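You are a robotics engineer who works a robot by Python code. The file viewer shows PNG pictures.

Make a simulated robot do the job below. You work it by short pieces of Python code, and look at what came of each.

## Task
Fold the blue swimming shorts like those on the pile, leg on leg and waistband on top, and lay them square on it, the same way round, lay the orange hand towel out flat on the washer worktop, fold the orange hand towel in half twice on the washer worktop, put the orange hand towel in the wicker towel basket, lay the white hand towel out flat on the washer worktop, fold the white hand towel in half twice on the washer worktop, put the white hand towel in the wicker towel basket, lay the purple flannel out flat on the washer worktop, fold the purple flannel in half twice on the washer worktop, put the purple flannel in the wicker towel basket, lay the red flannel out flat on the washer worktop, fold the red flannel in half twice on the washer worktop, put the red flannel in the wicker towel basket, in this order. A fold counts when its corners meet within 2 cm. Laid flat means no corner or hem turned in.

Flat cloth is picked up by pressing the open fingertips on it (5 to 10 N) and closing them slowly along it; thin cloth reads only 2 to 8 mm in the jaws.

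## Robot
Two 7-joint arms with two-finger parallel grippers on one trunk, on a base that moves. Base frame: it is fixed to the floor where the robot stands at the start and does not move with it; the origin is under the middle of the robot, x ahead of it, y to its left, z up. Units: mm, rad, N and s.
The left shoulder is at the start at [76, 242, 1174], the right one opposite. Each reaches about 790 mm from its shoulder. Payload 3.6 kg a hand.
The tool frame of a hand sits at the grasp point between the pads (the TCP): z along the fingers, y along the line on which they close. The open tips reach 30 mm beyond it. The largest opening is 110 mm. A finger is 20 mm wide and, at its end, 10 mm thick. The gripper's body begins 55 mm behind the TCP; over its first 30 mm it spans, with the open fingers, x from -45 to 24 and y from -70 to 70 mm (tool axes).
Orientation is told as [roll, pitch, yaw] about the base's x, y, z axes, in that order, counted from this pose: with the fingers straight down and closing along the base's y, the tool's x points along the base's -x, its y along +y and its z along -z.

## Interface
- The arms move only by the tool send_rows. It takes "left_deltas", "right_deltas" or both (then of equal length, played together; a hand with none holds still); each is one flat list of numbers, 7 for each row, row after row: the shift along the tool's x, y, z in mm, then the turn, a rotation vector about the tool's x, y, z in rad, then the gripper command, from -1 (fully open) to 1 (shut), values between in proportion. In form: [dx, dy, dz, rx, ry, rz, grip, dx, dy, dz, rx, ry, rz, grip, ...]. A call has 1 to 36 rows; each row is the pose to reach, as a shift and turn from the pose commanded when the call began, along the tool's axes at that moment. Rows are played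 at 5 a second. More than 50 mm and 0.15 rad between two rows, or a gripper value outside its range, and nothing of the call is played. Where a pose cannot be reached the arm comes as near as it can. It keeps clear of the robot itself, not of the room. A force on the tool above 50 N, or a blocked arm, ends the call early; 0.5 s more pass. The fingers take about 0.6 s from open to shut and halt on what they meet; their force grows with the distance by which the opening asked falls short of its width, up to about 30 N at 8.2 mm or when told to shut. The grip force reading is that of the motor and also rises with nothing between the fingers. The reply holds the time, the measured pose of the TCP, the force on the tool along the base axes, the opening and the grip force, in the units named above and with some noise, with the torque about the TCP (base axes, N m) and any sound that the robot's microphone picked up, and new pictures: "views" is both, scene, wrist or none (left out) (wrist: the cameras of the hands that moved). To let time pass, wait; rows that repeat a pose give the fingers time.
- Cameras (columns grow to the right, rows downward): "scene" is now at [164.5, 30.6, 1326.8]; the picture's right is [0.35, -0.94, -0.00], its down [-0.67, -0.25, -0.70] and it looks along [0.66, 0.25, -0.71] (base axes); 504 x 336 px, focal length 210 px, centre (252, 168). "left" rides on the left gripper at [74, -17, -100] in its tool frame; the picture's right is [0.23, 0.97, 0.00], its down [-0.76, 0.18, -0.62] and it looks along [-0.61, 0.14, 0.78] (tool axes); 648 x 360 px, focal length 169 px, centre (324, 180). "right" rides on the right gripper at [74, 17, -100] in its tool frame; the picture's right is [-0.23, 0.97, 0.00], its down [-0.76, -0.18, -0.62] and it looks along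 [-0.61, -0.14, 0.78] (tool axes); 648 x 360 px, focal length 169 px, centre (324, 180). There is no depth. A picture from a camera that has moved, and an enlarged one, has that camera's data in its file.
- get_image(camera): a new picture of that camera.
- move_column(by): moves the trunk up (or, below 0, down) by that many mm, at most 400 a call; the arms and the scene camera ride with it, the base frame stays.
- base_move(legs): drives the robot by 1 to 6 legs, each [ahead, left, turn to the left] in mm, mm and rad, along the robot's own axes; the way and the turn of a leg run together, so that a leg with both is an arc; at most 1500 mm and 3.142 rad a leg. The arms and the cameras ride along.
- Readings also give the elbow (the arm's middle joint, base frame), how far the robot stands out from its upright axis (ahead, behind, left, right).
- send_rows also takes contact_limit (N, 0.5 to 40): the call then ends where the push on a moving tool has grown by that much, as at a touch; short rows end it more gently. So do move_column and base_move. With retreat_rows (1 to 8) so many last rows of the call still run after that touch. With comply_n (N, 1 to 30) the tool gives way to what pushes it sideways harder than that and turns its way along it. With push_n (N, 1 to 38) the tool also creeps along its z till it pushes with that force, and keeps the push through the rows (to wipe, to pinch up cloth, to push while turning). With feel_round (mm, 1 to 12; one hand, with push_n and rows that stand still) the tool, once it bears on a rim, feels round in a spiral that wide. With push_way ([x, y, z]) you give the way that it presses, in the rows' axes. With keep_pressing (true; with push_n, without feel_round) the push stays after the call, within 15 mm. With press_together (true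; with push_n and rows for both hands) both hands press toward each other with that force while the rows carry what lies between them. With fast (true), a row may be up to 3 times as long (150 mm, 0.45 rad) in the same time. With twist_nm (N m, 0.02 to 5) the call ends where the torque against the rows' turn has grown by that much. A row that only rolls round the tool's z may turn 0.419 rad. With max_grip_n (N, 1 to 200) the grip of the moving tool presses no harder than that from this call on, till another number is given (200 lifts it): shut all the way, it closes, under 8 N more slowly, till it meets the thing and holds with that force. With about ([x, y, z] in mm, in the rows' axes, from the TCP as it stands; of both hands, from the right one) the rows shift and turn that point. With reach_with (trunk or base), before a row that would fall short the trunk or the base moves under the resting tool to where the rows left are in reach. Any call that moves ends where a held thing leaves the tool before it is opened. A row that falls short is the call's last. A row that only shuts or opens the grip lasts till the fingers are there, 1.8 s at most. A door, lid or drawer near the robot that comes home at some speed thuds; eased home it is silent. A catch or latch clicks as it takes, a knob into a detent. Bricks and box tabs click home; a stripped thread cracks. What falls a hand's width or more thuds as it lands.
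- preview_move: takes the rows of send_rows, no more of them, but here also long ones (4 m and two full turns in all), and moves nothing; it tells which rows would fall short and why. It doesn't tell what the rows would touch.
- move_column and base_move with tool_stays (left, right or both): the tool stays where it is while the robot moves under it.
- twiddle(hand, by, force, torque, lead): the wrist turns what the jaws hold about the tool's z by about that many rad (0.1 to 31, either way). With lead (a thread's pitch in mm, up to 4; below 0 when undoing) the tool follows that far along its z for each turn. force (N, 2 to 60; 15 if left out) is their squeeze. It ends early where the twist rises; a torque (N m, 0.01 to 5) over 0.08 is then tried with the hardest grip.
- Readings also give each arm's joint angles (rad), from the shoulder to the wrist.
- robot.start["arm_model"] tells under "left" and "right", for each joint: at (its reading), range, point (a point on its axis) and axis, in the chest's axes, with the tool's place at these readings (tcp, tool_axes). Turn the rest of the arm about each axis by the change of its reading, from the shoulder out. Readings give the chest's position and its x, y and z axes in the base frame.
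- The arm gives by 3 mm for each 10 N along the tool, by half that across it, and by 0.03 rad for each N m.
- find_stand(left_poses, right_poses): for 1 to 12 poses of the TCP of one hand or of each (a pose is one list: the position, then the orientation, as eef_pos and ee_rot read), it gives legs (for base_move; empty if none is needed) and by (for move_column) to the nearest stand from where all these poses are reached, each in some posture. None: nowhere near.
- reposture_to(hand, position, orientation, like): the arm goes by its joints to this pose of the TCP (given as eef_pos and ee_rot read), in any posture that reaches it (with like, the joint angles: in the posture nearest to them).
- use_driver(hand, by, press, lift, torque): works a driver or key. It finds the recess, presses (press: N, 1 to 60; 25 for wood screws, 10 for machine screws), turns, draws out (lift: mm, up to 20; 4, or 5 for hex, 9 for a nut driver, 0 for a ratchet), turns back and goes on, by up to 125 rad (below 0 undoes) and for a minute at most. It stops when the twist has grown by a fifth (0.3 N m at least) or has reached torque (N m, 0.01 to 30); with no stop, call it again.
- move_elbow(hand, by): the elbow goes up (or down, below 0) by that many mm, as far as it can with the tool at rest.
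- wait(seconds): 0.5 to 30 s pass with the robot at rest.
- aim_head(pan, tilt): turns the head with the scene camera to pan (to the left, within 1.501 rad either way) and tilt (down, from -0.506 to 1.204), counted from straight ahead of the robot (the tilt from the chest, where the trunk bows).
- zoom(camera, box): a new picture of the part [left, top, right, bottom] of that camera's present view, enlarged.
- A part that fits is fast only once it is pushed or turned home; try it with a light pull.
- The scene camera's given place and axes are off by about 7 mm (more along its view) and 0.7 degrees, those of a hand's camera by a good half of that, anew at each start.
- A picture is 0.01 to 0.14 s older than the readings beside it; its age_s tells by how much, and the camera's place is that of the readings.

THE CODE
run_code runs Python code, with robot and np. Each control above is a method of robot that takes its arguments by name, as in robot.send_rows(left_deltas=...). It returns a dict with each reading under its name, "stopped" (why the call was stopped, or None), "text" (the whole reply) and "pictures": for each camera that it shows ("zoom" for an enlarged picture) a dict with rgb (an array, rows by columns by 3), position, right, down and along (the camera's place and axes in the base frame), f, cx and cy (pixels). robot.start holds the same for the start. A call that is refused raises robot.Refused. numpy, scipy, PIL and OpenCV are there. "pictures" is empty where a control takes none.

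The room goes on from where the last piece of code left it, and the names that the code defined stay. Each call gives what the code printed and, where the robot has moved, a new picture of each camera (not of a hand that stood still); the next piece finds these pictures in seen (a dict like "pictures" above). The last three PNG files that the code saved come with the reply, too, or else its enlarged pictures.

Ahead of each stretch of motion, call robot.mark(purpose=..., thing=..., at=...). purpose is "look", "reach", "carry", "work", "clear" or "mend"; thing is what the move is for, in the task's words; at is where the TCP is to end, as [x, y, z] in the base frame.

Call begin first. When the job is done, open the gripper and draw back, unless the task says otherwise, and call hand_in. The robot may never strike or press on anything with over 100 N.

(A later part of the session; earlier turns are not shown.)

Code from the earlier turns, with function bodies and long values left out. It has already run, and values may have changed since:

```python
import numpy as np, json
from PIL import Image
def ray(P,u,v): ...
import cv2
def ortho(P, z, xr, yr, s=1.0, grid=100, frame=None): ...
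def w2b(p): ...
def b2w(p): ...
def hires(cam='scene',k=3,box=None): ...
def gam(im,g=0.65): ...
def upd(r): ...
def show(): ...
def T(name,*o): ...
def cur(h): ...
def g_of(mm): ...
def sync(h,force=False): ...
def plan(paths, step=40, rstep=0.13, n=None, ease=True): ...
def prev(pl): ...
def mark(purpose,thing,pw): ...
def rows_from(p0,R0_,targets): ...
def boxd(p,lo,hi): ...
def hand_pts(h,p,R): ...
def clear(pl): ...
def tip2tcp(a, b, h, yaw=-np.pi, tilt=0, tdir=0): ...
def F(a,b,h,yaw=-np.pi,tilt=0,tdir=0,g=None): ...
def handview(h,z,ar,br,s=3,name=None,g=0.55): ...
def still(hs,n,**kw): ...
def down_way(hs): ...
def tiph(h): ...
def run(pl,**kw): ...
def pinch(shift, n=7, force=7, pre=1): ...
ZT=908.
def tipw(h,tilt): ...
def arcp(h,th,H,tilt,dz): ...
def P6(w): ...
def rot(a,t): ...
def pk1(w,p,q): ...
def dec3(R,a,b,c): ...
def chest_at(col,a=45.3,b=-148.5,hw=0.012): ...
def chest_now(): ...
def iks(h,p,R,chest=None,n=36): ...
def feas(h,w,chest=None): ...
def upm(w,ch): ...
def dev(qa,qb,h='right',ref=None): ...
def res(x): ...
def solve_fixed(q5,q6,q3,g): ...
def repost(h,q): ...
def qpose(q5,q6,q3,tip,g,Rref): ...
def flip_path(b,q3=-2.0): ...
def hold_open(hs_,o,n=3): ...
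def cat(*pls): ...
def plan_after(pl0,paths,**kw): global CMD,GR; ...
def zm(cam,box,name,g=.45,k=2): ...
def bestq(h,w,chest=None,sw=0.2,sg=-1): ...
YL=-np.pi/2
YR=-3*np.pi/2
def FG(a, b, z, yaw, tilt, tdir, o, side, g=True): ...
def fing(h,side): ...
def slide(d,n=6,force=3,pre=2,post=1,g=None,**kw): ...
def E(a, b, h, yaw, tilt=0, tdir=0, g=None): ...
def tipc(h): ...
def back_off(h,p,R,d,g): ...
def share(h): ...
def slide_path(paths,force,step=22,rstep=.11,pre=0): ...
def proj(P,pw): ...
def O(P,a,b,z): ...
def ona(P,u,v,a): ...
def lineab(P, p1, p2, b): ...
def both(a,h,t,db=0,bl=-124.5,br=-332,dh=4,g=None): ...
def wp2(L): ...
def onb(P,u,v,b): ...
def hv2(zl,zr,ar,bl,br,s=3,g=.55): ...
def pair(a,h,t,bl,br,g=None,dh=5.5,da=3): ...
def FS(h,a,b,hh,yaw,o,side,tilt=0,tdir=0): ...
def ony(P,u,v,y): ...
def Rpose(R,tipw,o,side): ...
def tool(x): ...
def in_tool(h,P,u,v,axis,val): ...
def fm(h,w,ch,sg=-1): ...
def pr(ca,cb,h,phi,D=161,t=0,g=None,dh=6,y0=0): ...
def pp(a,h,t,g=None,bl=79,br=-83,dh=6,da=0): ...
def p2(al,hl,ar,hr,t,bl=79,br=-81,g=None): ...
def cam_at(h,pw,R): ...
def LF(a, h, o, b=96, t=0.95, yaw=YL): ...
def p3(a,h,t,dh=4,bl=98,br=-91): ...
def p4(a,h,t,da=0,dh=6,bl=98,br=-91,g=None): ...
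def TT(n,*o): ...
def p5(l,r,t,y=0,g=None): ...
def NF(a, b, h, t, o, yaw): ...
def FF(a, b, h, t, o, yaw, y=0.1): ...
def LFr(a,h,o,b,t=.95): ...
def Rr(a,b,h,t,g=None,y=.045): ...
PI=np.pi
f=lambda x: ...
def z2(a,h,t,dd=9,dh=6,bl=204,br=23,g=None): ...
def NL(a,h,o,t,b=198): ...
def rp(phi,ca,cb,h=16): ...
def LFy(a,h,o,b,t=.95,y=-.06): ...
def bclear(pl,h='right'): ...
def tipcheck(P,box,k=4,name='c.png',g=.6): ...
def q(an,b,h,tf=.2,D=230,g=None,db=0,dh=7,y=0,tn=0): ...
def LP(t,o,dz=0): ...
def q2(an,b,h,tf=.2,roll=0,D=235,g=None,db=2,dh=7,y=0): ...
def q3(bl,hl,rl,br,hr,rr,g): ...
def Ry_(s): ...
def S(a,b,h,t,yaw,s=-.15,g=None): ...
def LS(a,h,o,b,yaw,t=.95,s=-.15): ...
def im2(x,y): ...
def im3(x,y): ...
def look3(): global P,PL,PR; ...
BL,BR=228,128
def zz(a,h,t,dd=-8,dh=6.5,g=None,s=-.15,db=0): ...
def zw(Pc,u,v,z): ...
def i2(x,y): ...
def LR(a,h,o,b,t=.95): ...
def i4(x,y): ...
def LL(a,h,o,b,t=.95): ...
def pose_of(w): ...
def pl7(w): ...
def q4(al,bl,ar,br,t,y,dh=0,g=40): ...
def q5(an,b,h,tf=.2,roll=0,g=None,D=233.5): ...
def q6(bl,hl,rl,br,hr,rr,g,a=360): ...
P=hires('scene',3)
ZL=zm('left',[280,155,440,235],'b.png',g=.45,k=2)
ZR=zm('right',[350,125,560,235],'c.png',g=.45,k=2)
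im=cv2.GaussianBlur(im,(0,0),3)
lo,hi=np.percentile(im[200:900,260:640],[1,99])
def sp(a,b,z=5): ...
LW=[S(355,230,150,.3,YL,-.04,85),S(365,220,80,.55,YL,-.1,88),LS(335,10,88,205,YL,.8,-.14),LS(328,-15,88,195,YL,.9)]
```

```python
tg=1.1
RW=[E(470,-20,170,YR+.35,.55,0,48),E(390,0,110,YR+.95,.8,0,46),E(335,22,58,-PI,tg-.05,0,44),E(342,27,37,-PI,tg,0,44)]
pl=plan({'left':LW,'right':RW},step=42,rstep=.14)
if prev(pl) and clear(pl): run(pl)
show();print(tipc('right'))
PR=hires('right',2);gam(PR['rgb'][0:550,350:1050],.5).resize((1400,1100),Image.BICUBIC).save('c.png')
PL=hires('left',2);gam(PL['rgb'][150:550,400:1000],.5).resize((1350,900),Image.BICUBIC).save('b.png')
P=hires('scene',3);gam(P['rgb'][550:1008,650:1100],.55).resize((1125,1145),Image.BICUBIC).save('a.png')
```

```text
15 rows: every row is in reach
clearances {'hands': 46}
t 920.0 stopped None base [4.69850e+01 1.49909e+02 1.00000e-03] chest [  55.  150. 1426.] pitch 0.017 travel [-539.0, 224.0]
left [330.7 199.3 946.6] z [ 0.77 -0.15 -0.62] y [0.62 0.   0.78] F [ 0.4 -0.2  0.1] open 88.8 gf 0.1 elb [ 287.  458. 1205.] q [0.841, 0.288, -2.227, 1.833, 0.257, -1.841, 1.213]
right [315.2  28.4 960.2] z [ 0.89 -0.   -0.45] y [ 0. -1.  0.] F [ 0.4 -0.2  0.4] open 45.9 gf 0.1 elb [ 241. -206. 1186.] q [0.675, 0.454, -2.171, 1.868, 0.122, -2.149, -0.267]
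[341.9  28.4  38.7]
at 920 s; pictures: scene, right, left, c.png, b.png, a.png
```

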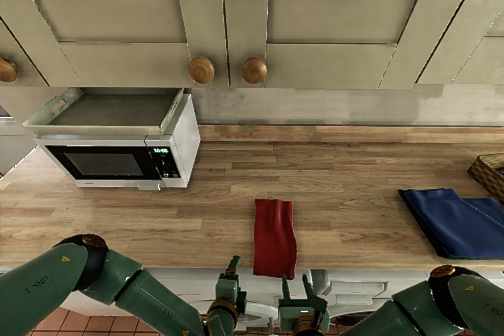

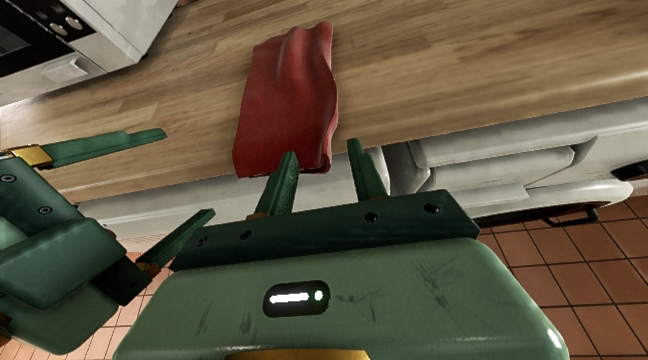

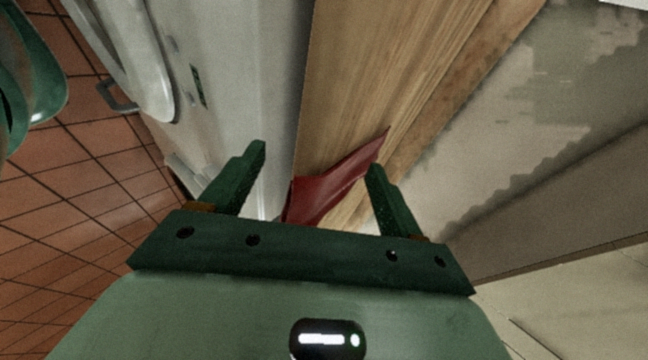

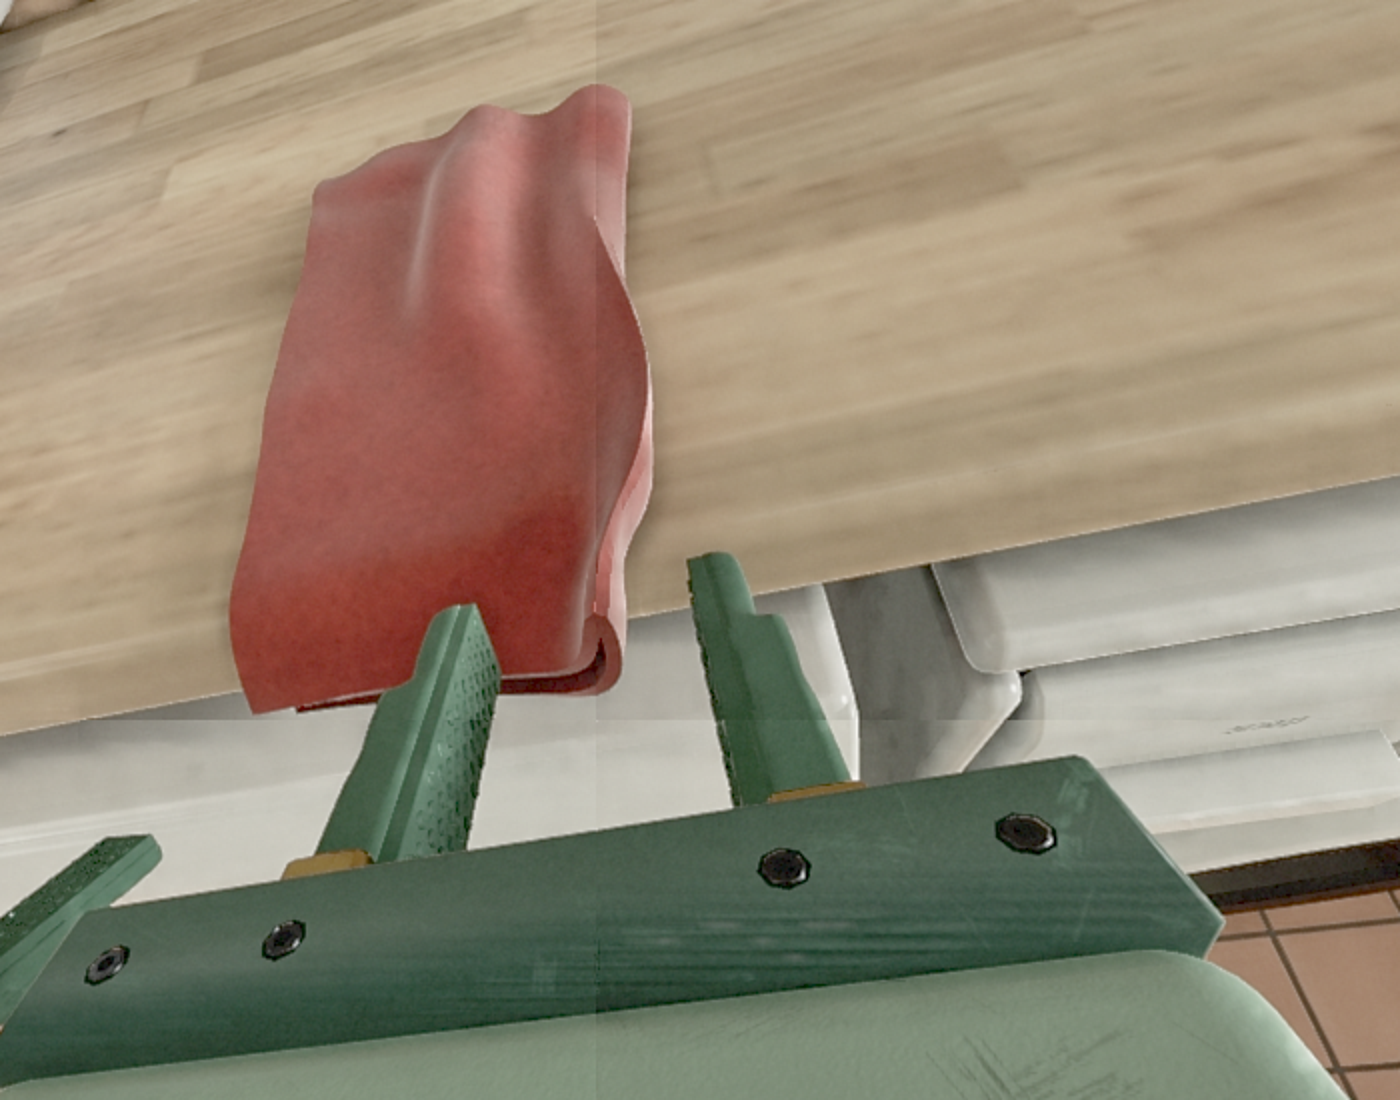

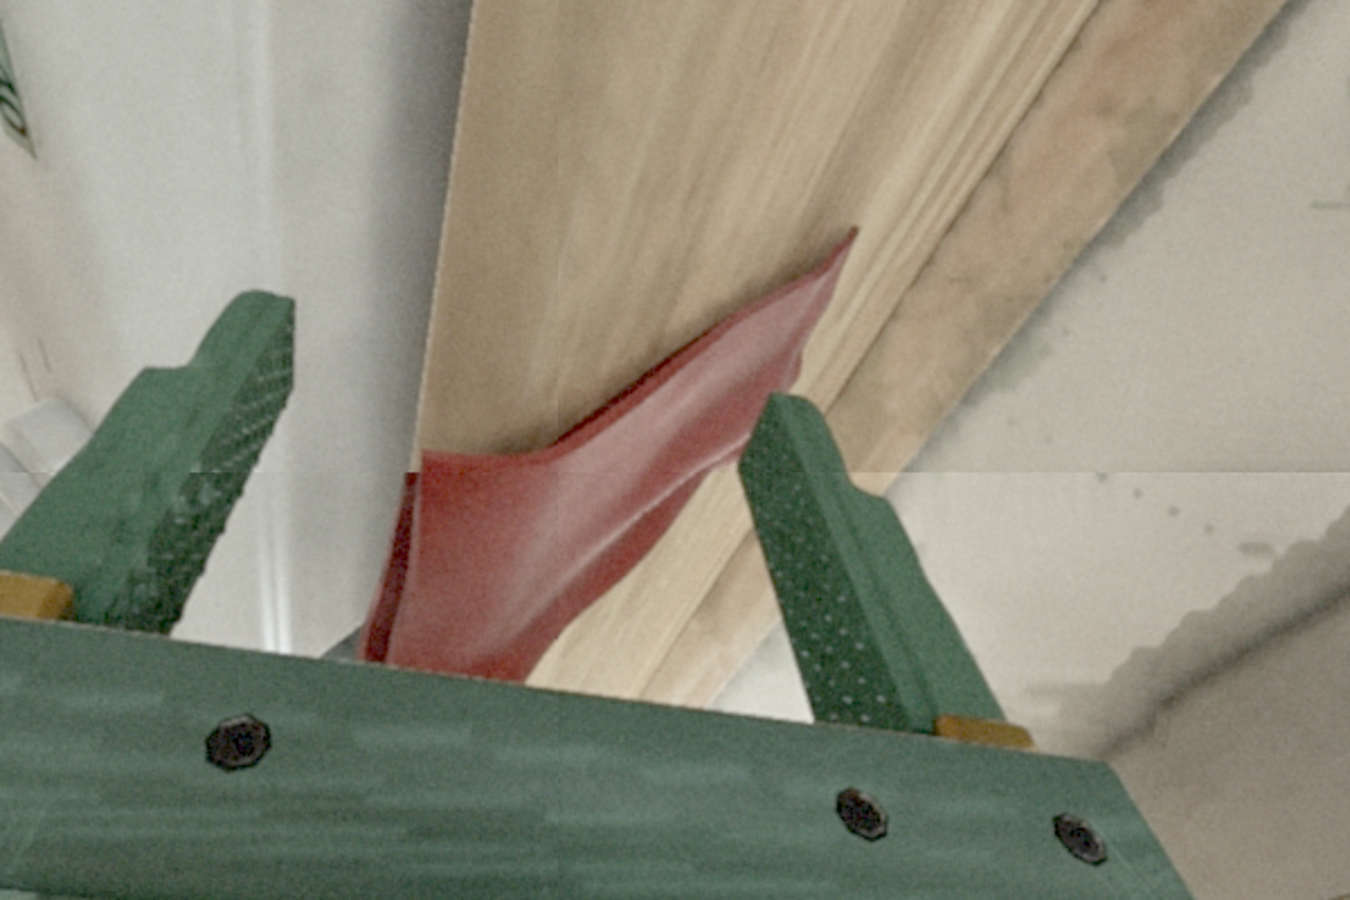

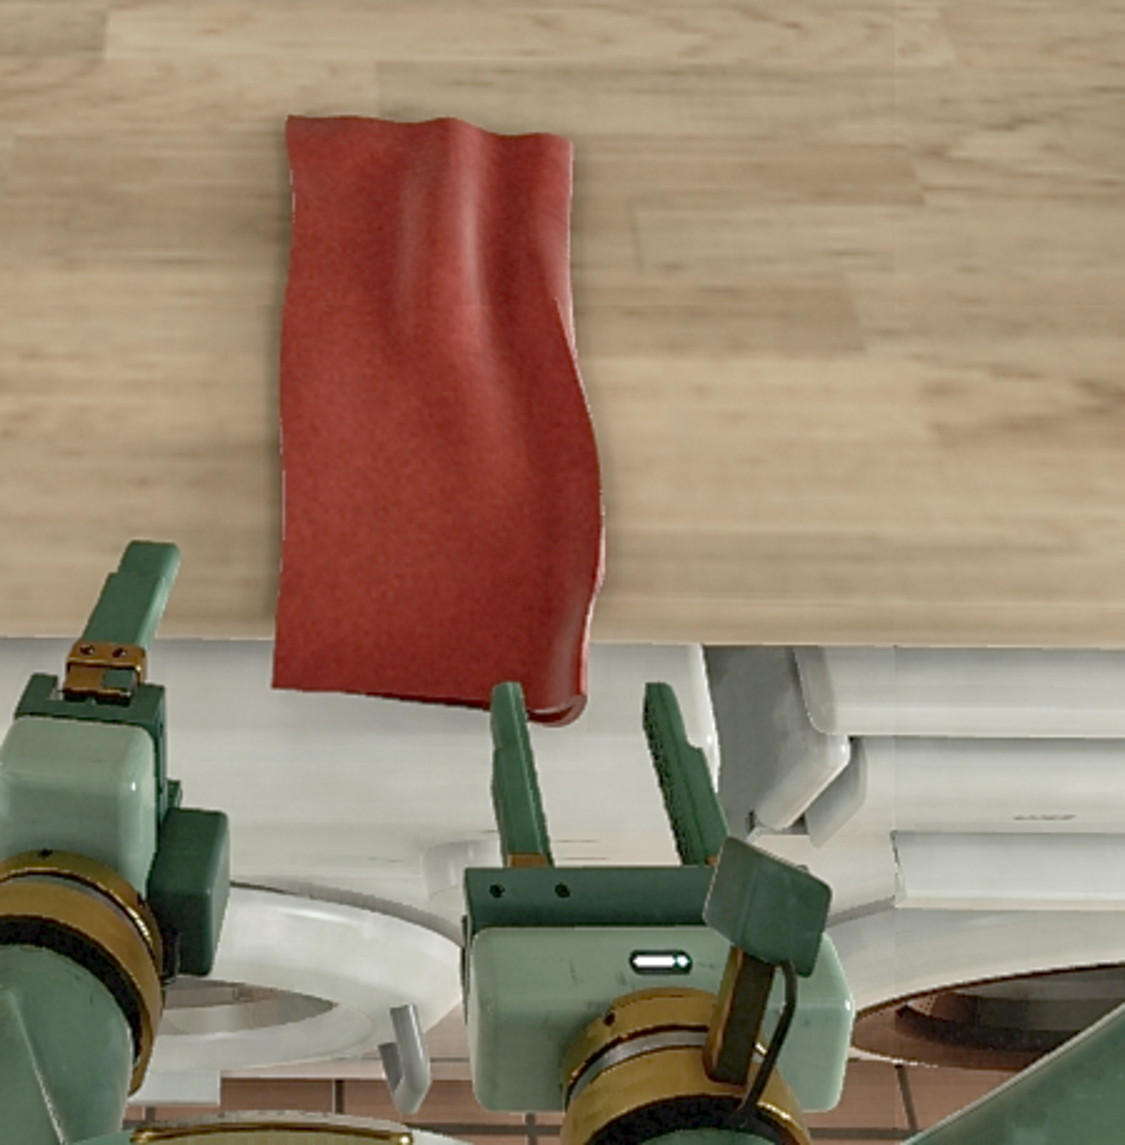

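```python
x=TT('apex',(P,650+581/2.5,550+697/2.5),(PR,350+599/2,617/2))
p,R=cur('right');print('in tool',(R.T@(w2b(x+[0,0,ZT])-p)).round(1))
for n,(u,v) in dict(apex=(599,617),inner=(560,670),outer=(600,694)).items():
    print(n,[ (b2w(ona(PR,350+u/2,v/2,aa))-[0,0,ZT]).round(1).tolist() if False else None for aa in (345,)], )
def za(Pc,u,v,aa):
    o,d=ray(Pc,u,v);o=b2w(o);d=b2w(d);return (o+d*(aa-o[0])/d[0]-[0,0,ZT]).round(1)
for n,(u,v) in dict(apex=(599,617),inner=(560,670),outer=(600,694),topedge=(505,672)).items(): print(n,[za(PR,350+u/2,v/2,aa).tolist() for aa in (345,350)])
print('finger tip corners', in_tool('right',PR,350+690/2,558/2,2,30), in_tool('right',PR,350+475/2,605/2,2,30),in_tool('right',PR,350+500/2,665/2,2,30))
```

```text
apex [350.   29.8  27.4] [1.6 1.6]
in tool [-6.4 -1.4 42.3]
apex [None]
inner [None]
outer [None]
apex [[345.0, 27.5, 36.8], [350.0, 28.4, 29.3]]
inner [[345.0, 41.6, 17.0], [350.0, 43.4, 8.3]]
outer [[345.0, 34.6, -0.0], [350.0, 36.0, -9.6]]
topedge [[345.0, 54.7, 21.2], [350.0, 57.3, 12.8]]
finger tip corners (array([10.9, 22.6, 30. ]), array([346.9,   5.8,  48.5])) (array([ 10.7, -23.9,  30. ]), array([346.7,  52.3,  48.1])) (array([ -5.3, -23.5,  30. ]), array([339.5,  51.9,  33.9]))
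at 920 s; pictures: none, as the robot has not moved
```

```python
show();print(tipc('left'),tipc('right'),BL,BR)
look3()
```

```text
t 920.0 stopped None base [4.69850e+01 1.49909e+02 1.00000e-03] chest [  55.  150. 1426.] pitch 0.017 travel [-539.0, 224.0]
left [330.7 199.3 946.6] z [ 0.77 -0.15 -0.62] y [0.62 0.   0.78] F [ 0.4 -0.2  0.1] open 88.8 gf 0.1 elb [ 287.  458. 1205.] q [0.841, 0.288, -2.227, 1.833, 0.257, -1.841, 1.213]
right [315.2  28.4 960.2] z [ 0.89 -0.   -0.45] y [ 0. -1.  0.] F [ 0.4 -0.2  0.4] open 45.9 gf 0.1 elb [ 241. -206. 1186.] q [0.675, 0.454, -2.171, 1.868, 0.122, -2.149, -0.267]
[353.9 194.8  20.1] [341.9  28.4  38.7] 228 128
at 920 s; pictures: b.png, c.png, a.png
```

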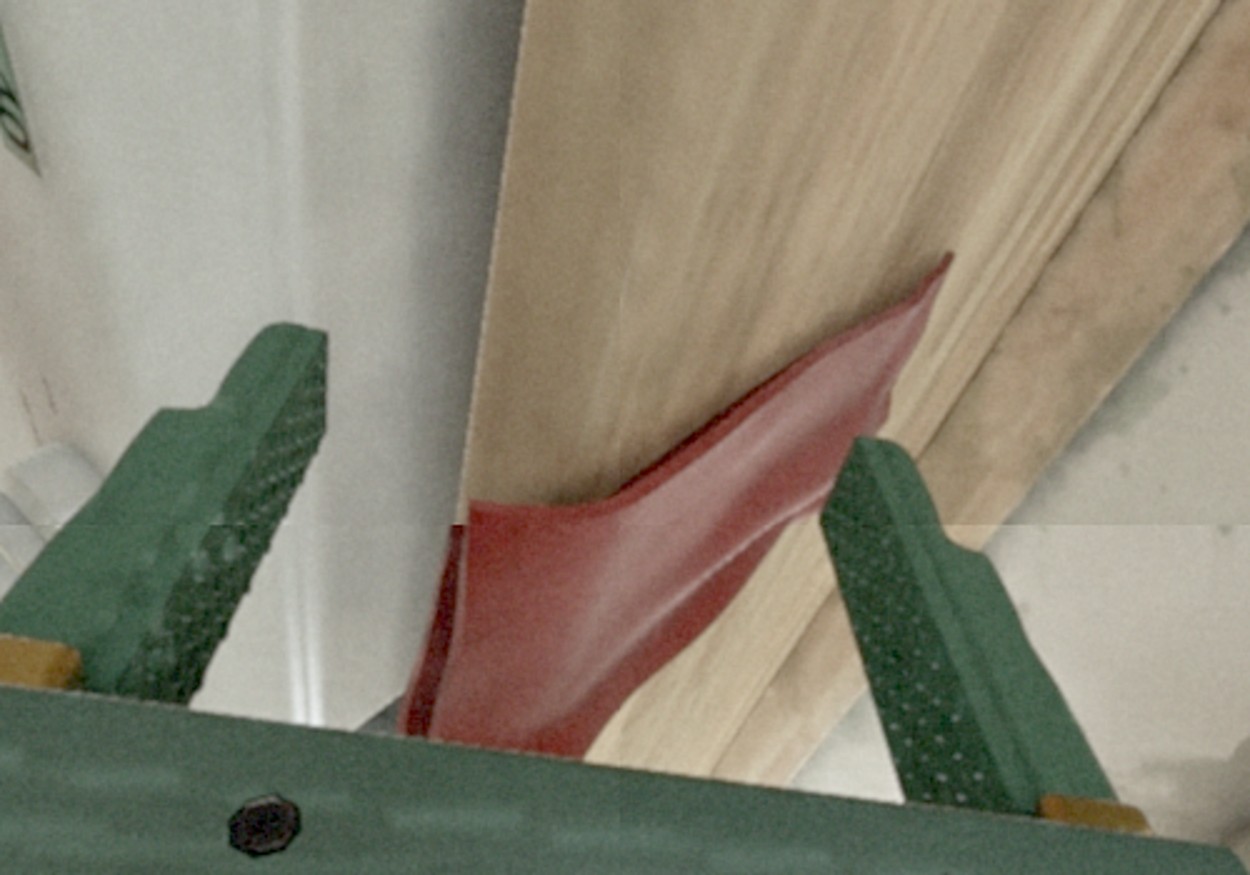

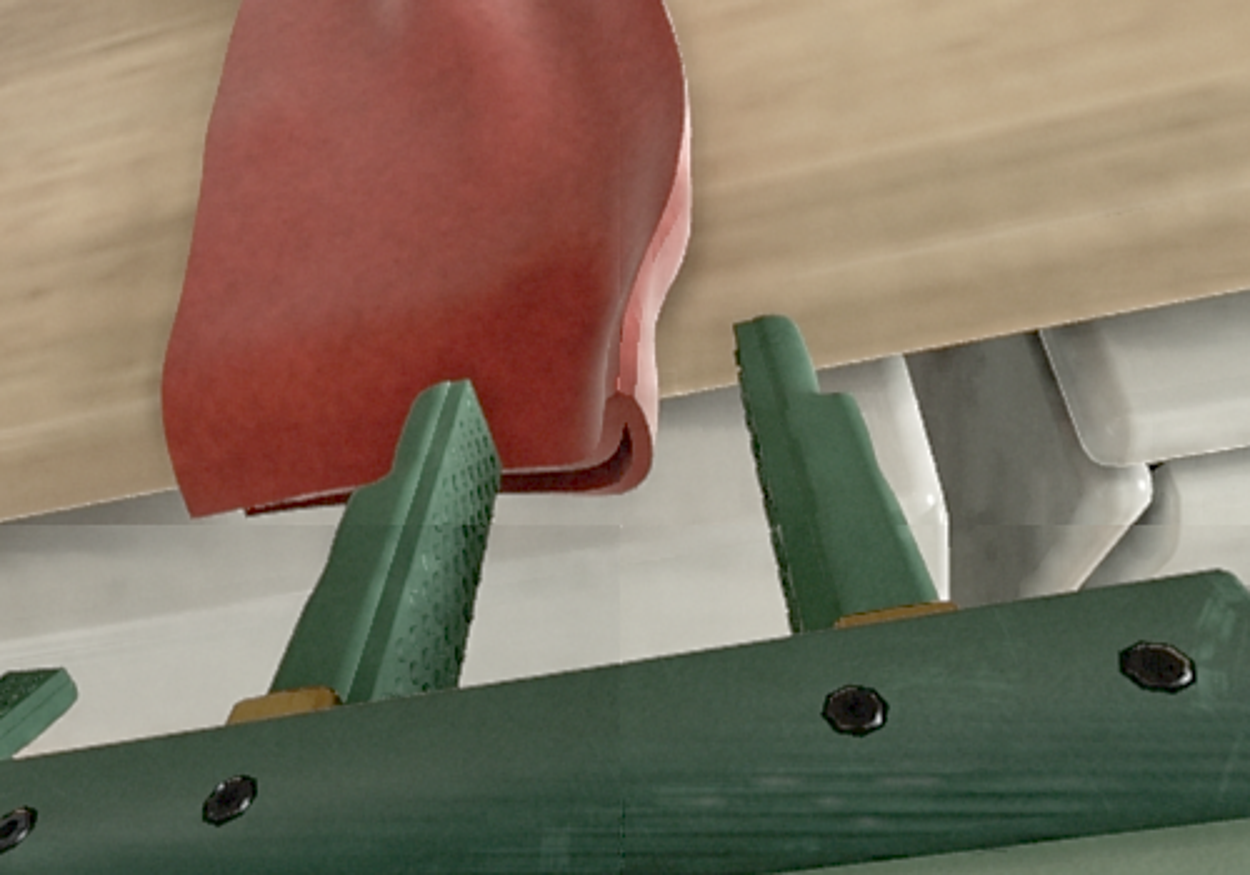

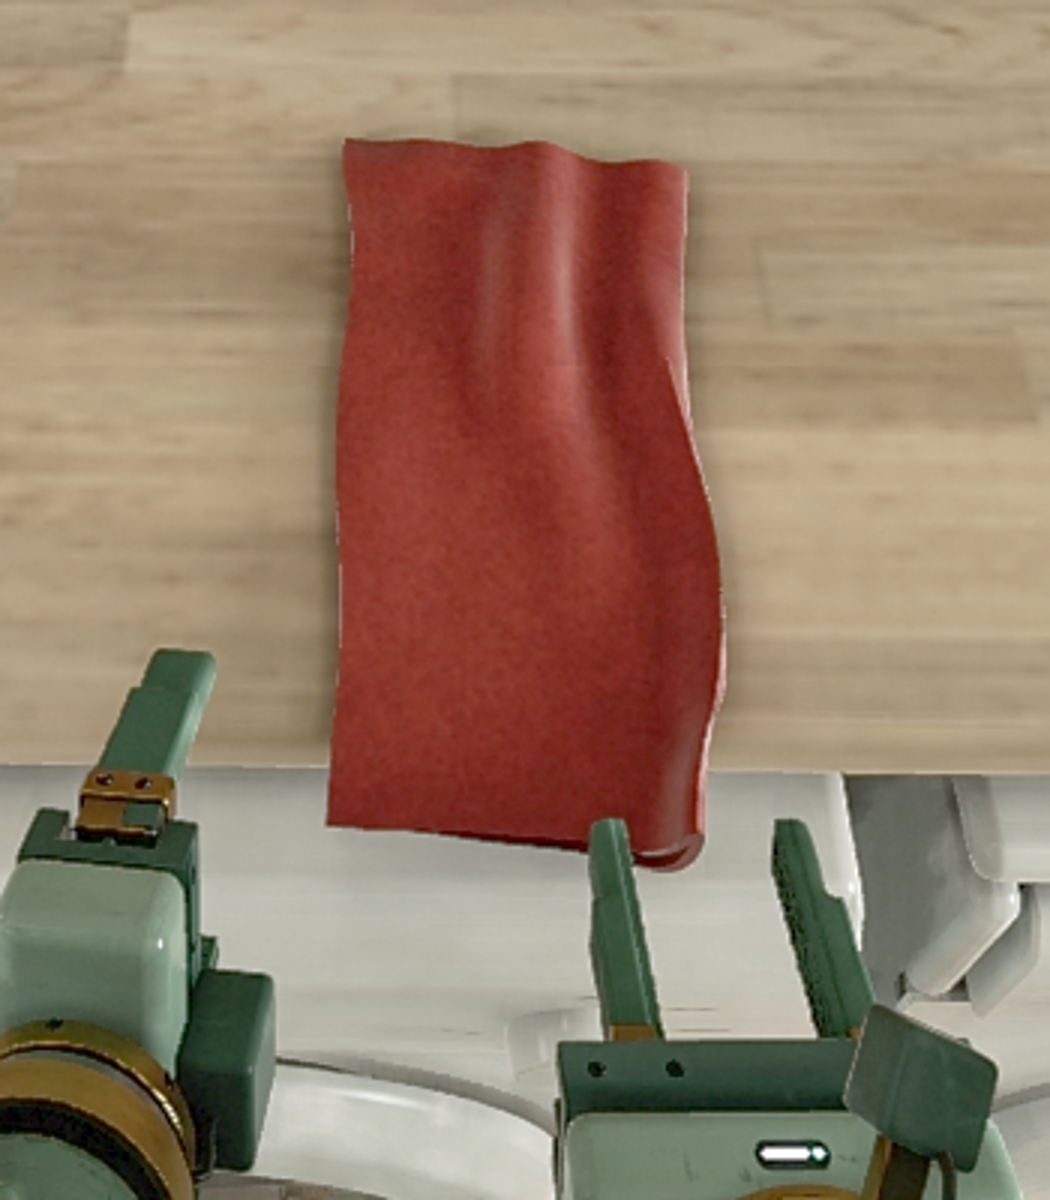

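```python
pl=plan({'right':[E(358,28,29,-PI,1.1,0,45),E(371,27.5,22,-PI,1.1,0,44)]},step=14)
if prev(pl) :
    clear(pl)
    mark('reach','red flannel',E(371,27.5,22,-PI,1.1,0,44)['p'])
    run(pl);show();print(tipc('right'))
    look3()
```

```text
4 rows: every row is in reach
clearances {}
t 921.4 stopped None base [4.69850e+01 1.49909e+02 1.00000e-03] chest [  56.  150. 1426.] pitch 0.017 travel [-539.0, 224.0]
left [330.8 199.5 946.7] z [ 0.77 -0.15 -0.62] y [0.62 0.   0.78] F [ 0.4 -0.1  0.3] open 88.8 gf 0.1 elb [ 287.  459. 1206.] q [0.843, 0.288, -2.227, 1.834, 0.258, -1.84, 1.211]
right [344.3  28.2 944.8] z [ 0.89 -0.   -0.45] y [-0. -1.  0.] F [ 0.6 -0.1  0.7] open 42.9 gf 0.0 elb [ 255. -198. 1192.] q [0.728, 0.424, -2.185, 1.775, 0.119, -2.032, -0.274]
[371.   28.2  23.3]
at 921 s; pictures: scene, right, b.png, c.png, a.png
```

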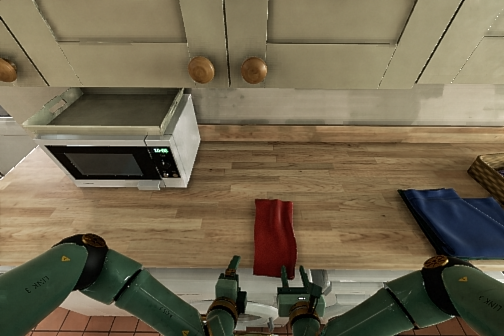

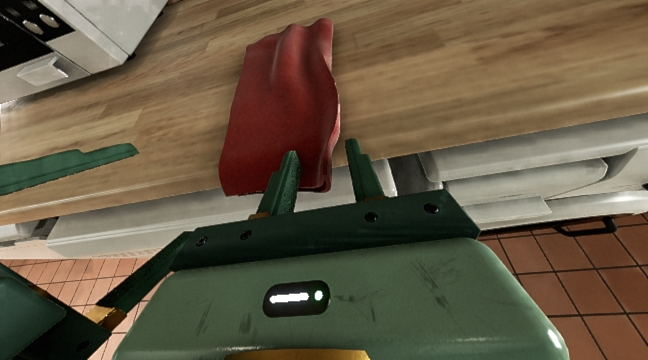

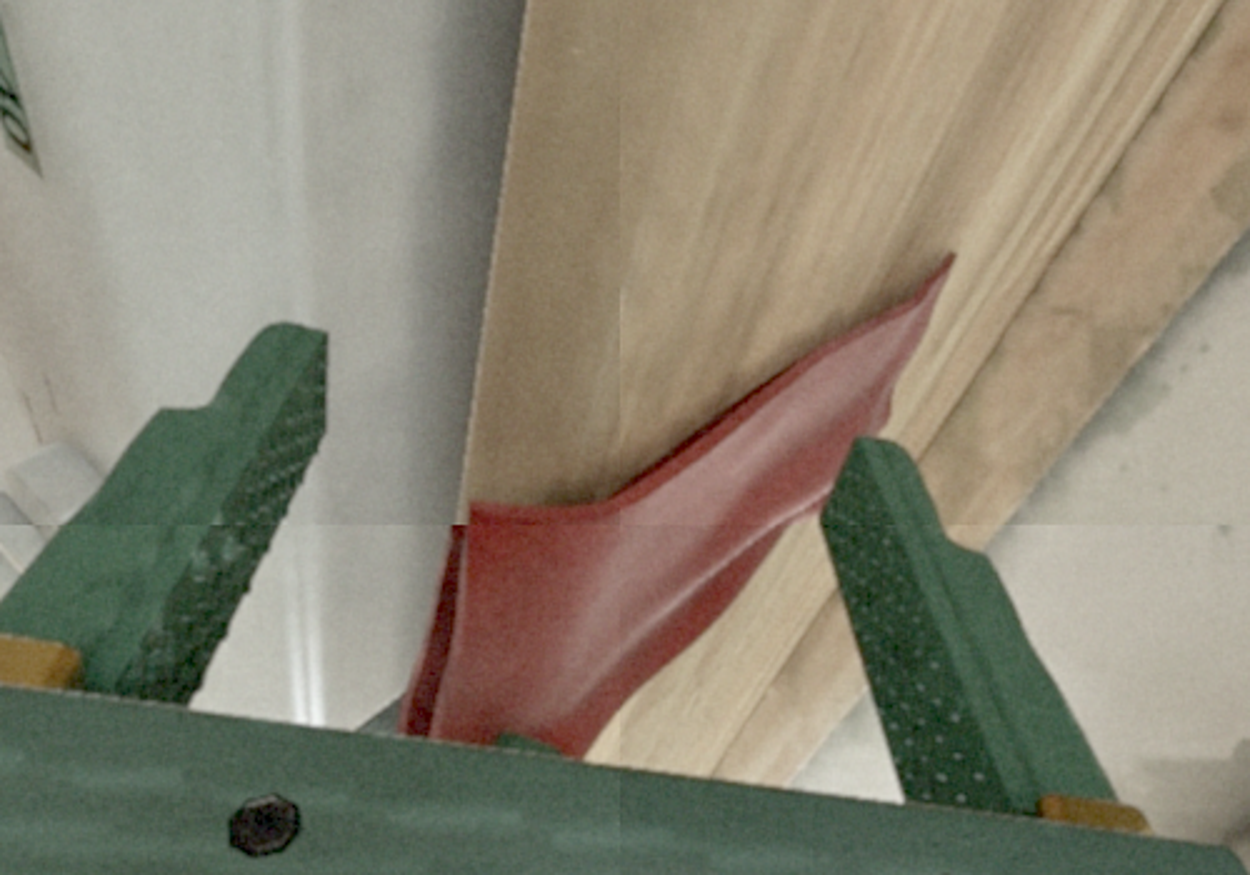

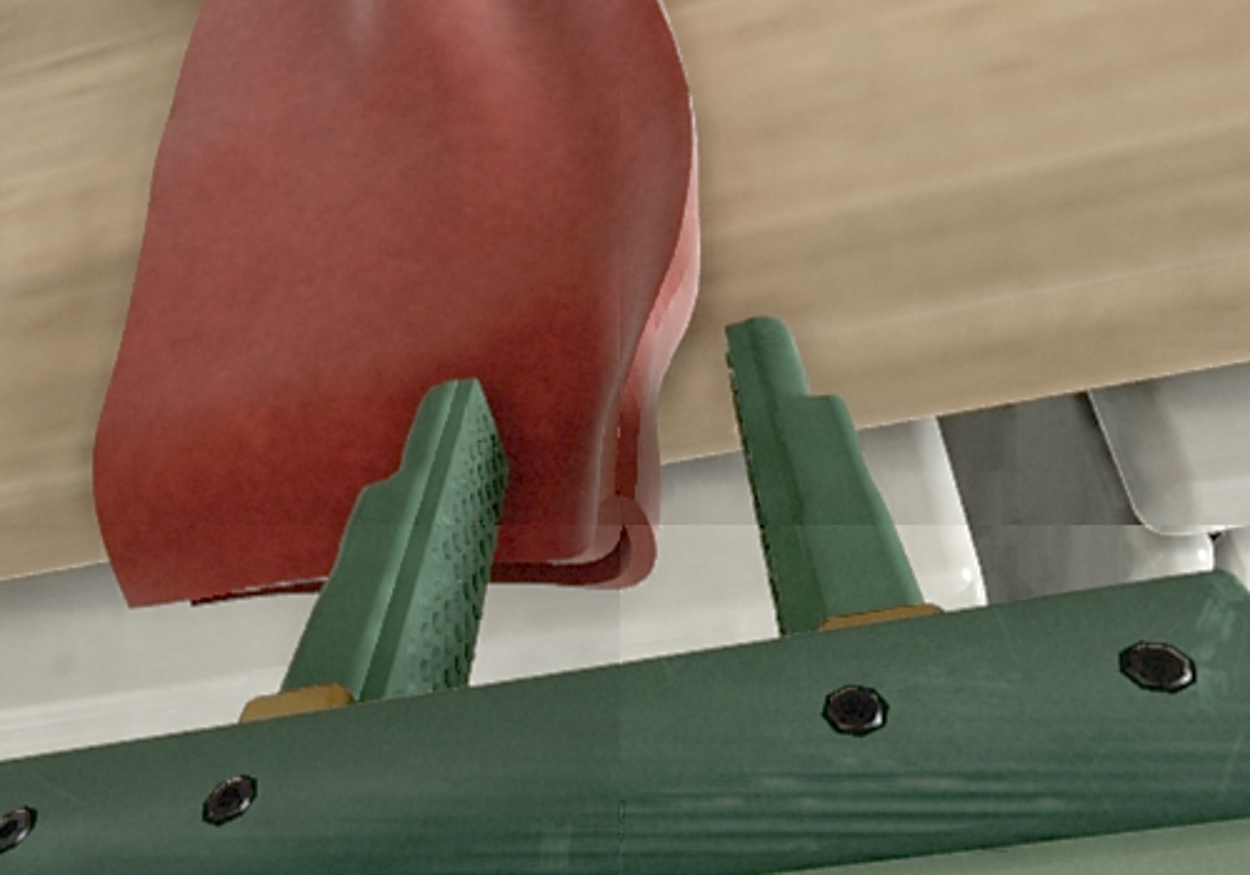

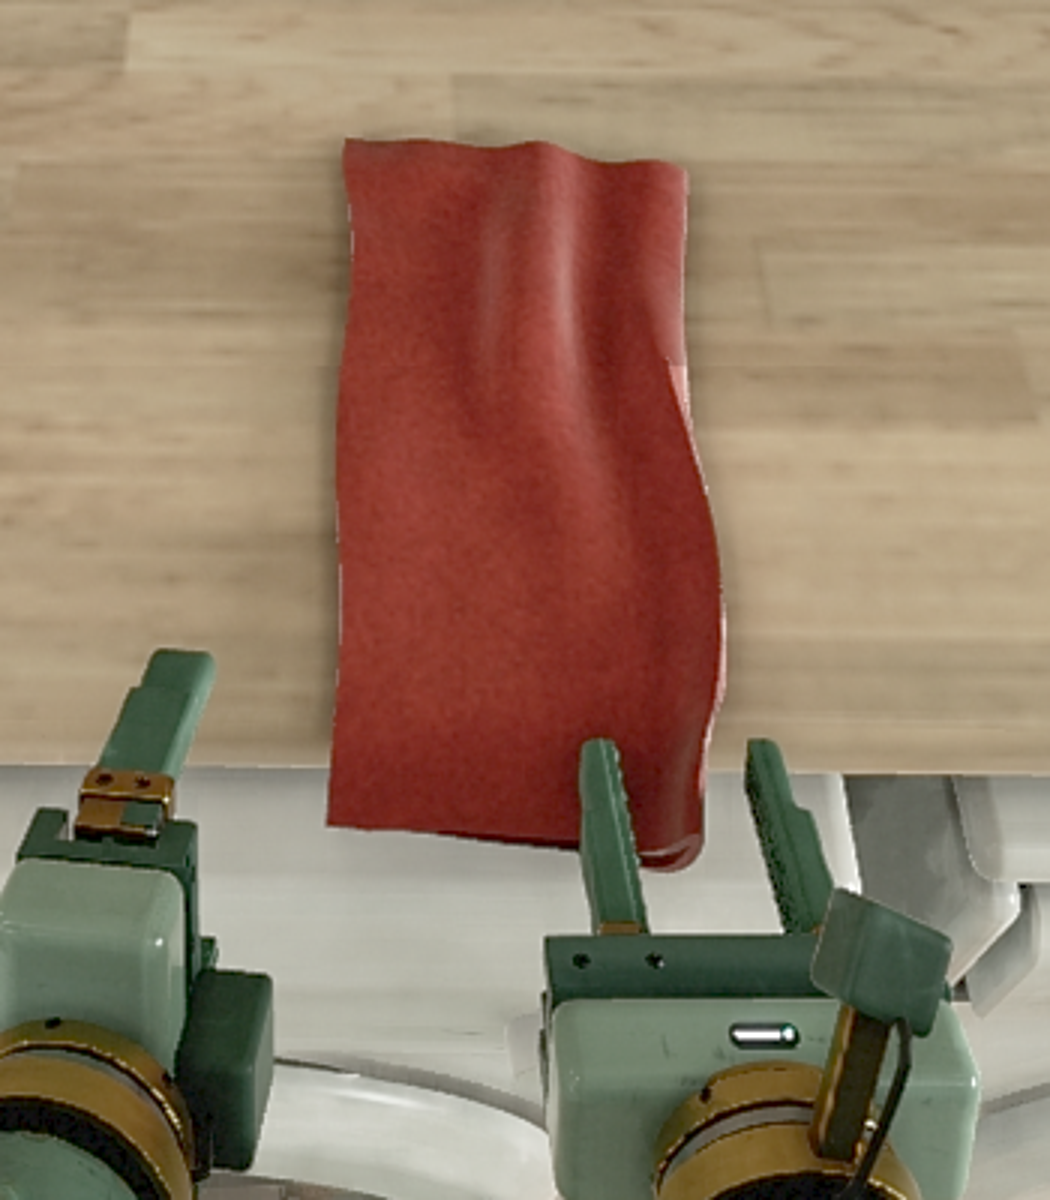

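```python
PRo=dict(PR);PRo['position']=np.array(PR['position'])+w2b(np.array([-29.1,.2,15.4]))
cc=lambda u,v:(400+u/2.5,150+v/2.5)
aa=lambda u,v:(650+u/3,550+v/3)
TT('apex',(PR,*cc(622,505)),(PRo,*cc(622,403)))
TT('topcorner',(PR,*cc(130,606)),(PRo,*cc(192,517)))
TT('botcorner',(PR,*cc(192,604)),(PRo,*cc(245,514)))
TT('base',(PR,*cc(612,588)),(PRo,*cc(612,493)))
TT('apex s',(PR,*cc(622,505)),(P,*aa(697,837)))
Q=zm('right',[270,120,380,200],'d.png',.55,2)
```

```text
apex [349.4  28.9  27.5] [0.1 0.1]
topcorner [363.3 145.7  -5.5] [0.1 0.1]
botcorner [362.1 131.8  -7.2] [0.1 0.1]
base [349.9  38.6  -9.5] [0.3 0.3]
apex s [350.8  29.8  22.8] [0.8 0.8]
at 921 s; pictures: d.png
```

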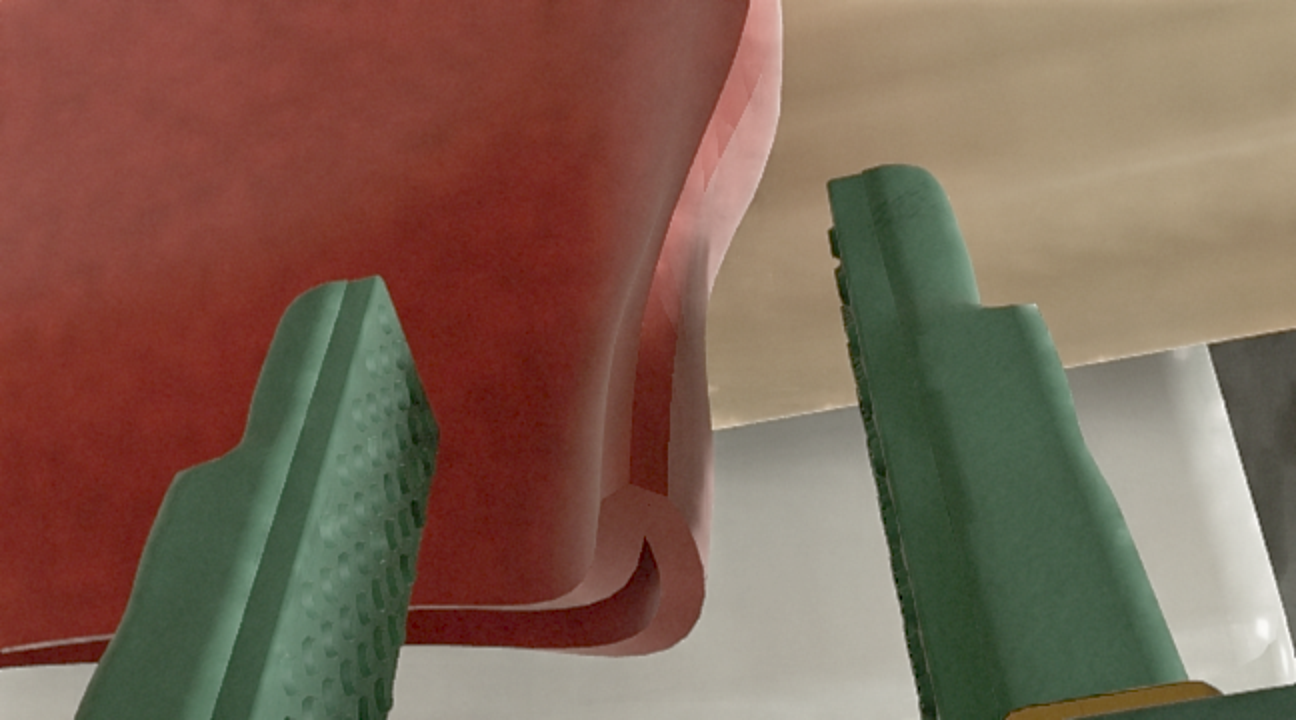

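```python
pl=plan({'right':[E(370.5,28,19,-PI,1.1,0,32),E(370,28,17.5,-PI,1.1,0,16),E(370,28,17.5,-PI,1.1,0,0)]},n=5,ease=False)
pl['right']+= [pl['right'][-1]]*2
mark('reach','red flannel',E(370,28,17.5,-PI,1.1,0,0)['p'])
run(pl);show();print(tipc('right'))
look3();Q=zm('right',[270,120,380,200],'b.png',.55,2)
```

```text
t 923.6 stopped None base [4.69850e+01 1.49909e+02 1.00000e-03] chest [  56.  150. 1426.] pitch 0.017 travel [-539.0, 224.0]
left [330.8 199.5 946.7] z [ 0.77 -0.15 -0.62] y [0.62 0.   0.78] F [ 0.5 -0.3  0.1] open 88.8 gf 0.0 elb [ 287.  459. 1206.] q [0.843, 0.288, -2.227, 1.834, 0.258, -1.84, 1.211]
right [342.9  29.4 939.7] z [ 0.89 -0.   -0.45] y [-0. -1.  0.] F [ 0.8 -0.2  1.2] open 4.6 gf 30.1 elb [ 253. -195. 1189.] q [0.717, 0.415, -2.185, 1.754, 0.112, -2.025, -0.271]
[369.6  29.3  18.2]
at 924 s; pictures: scene, right, c.png, a.png, b.png
```

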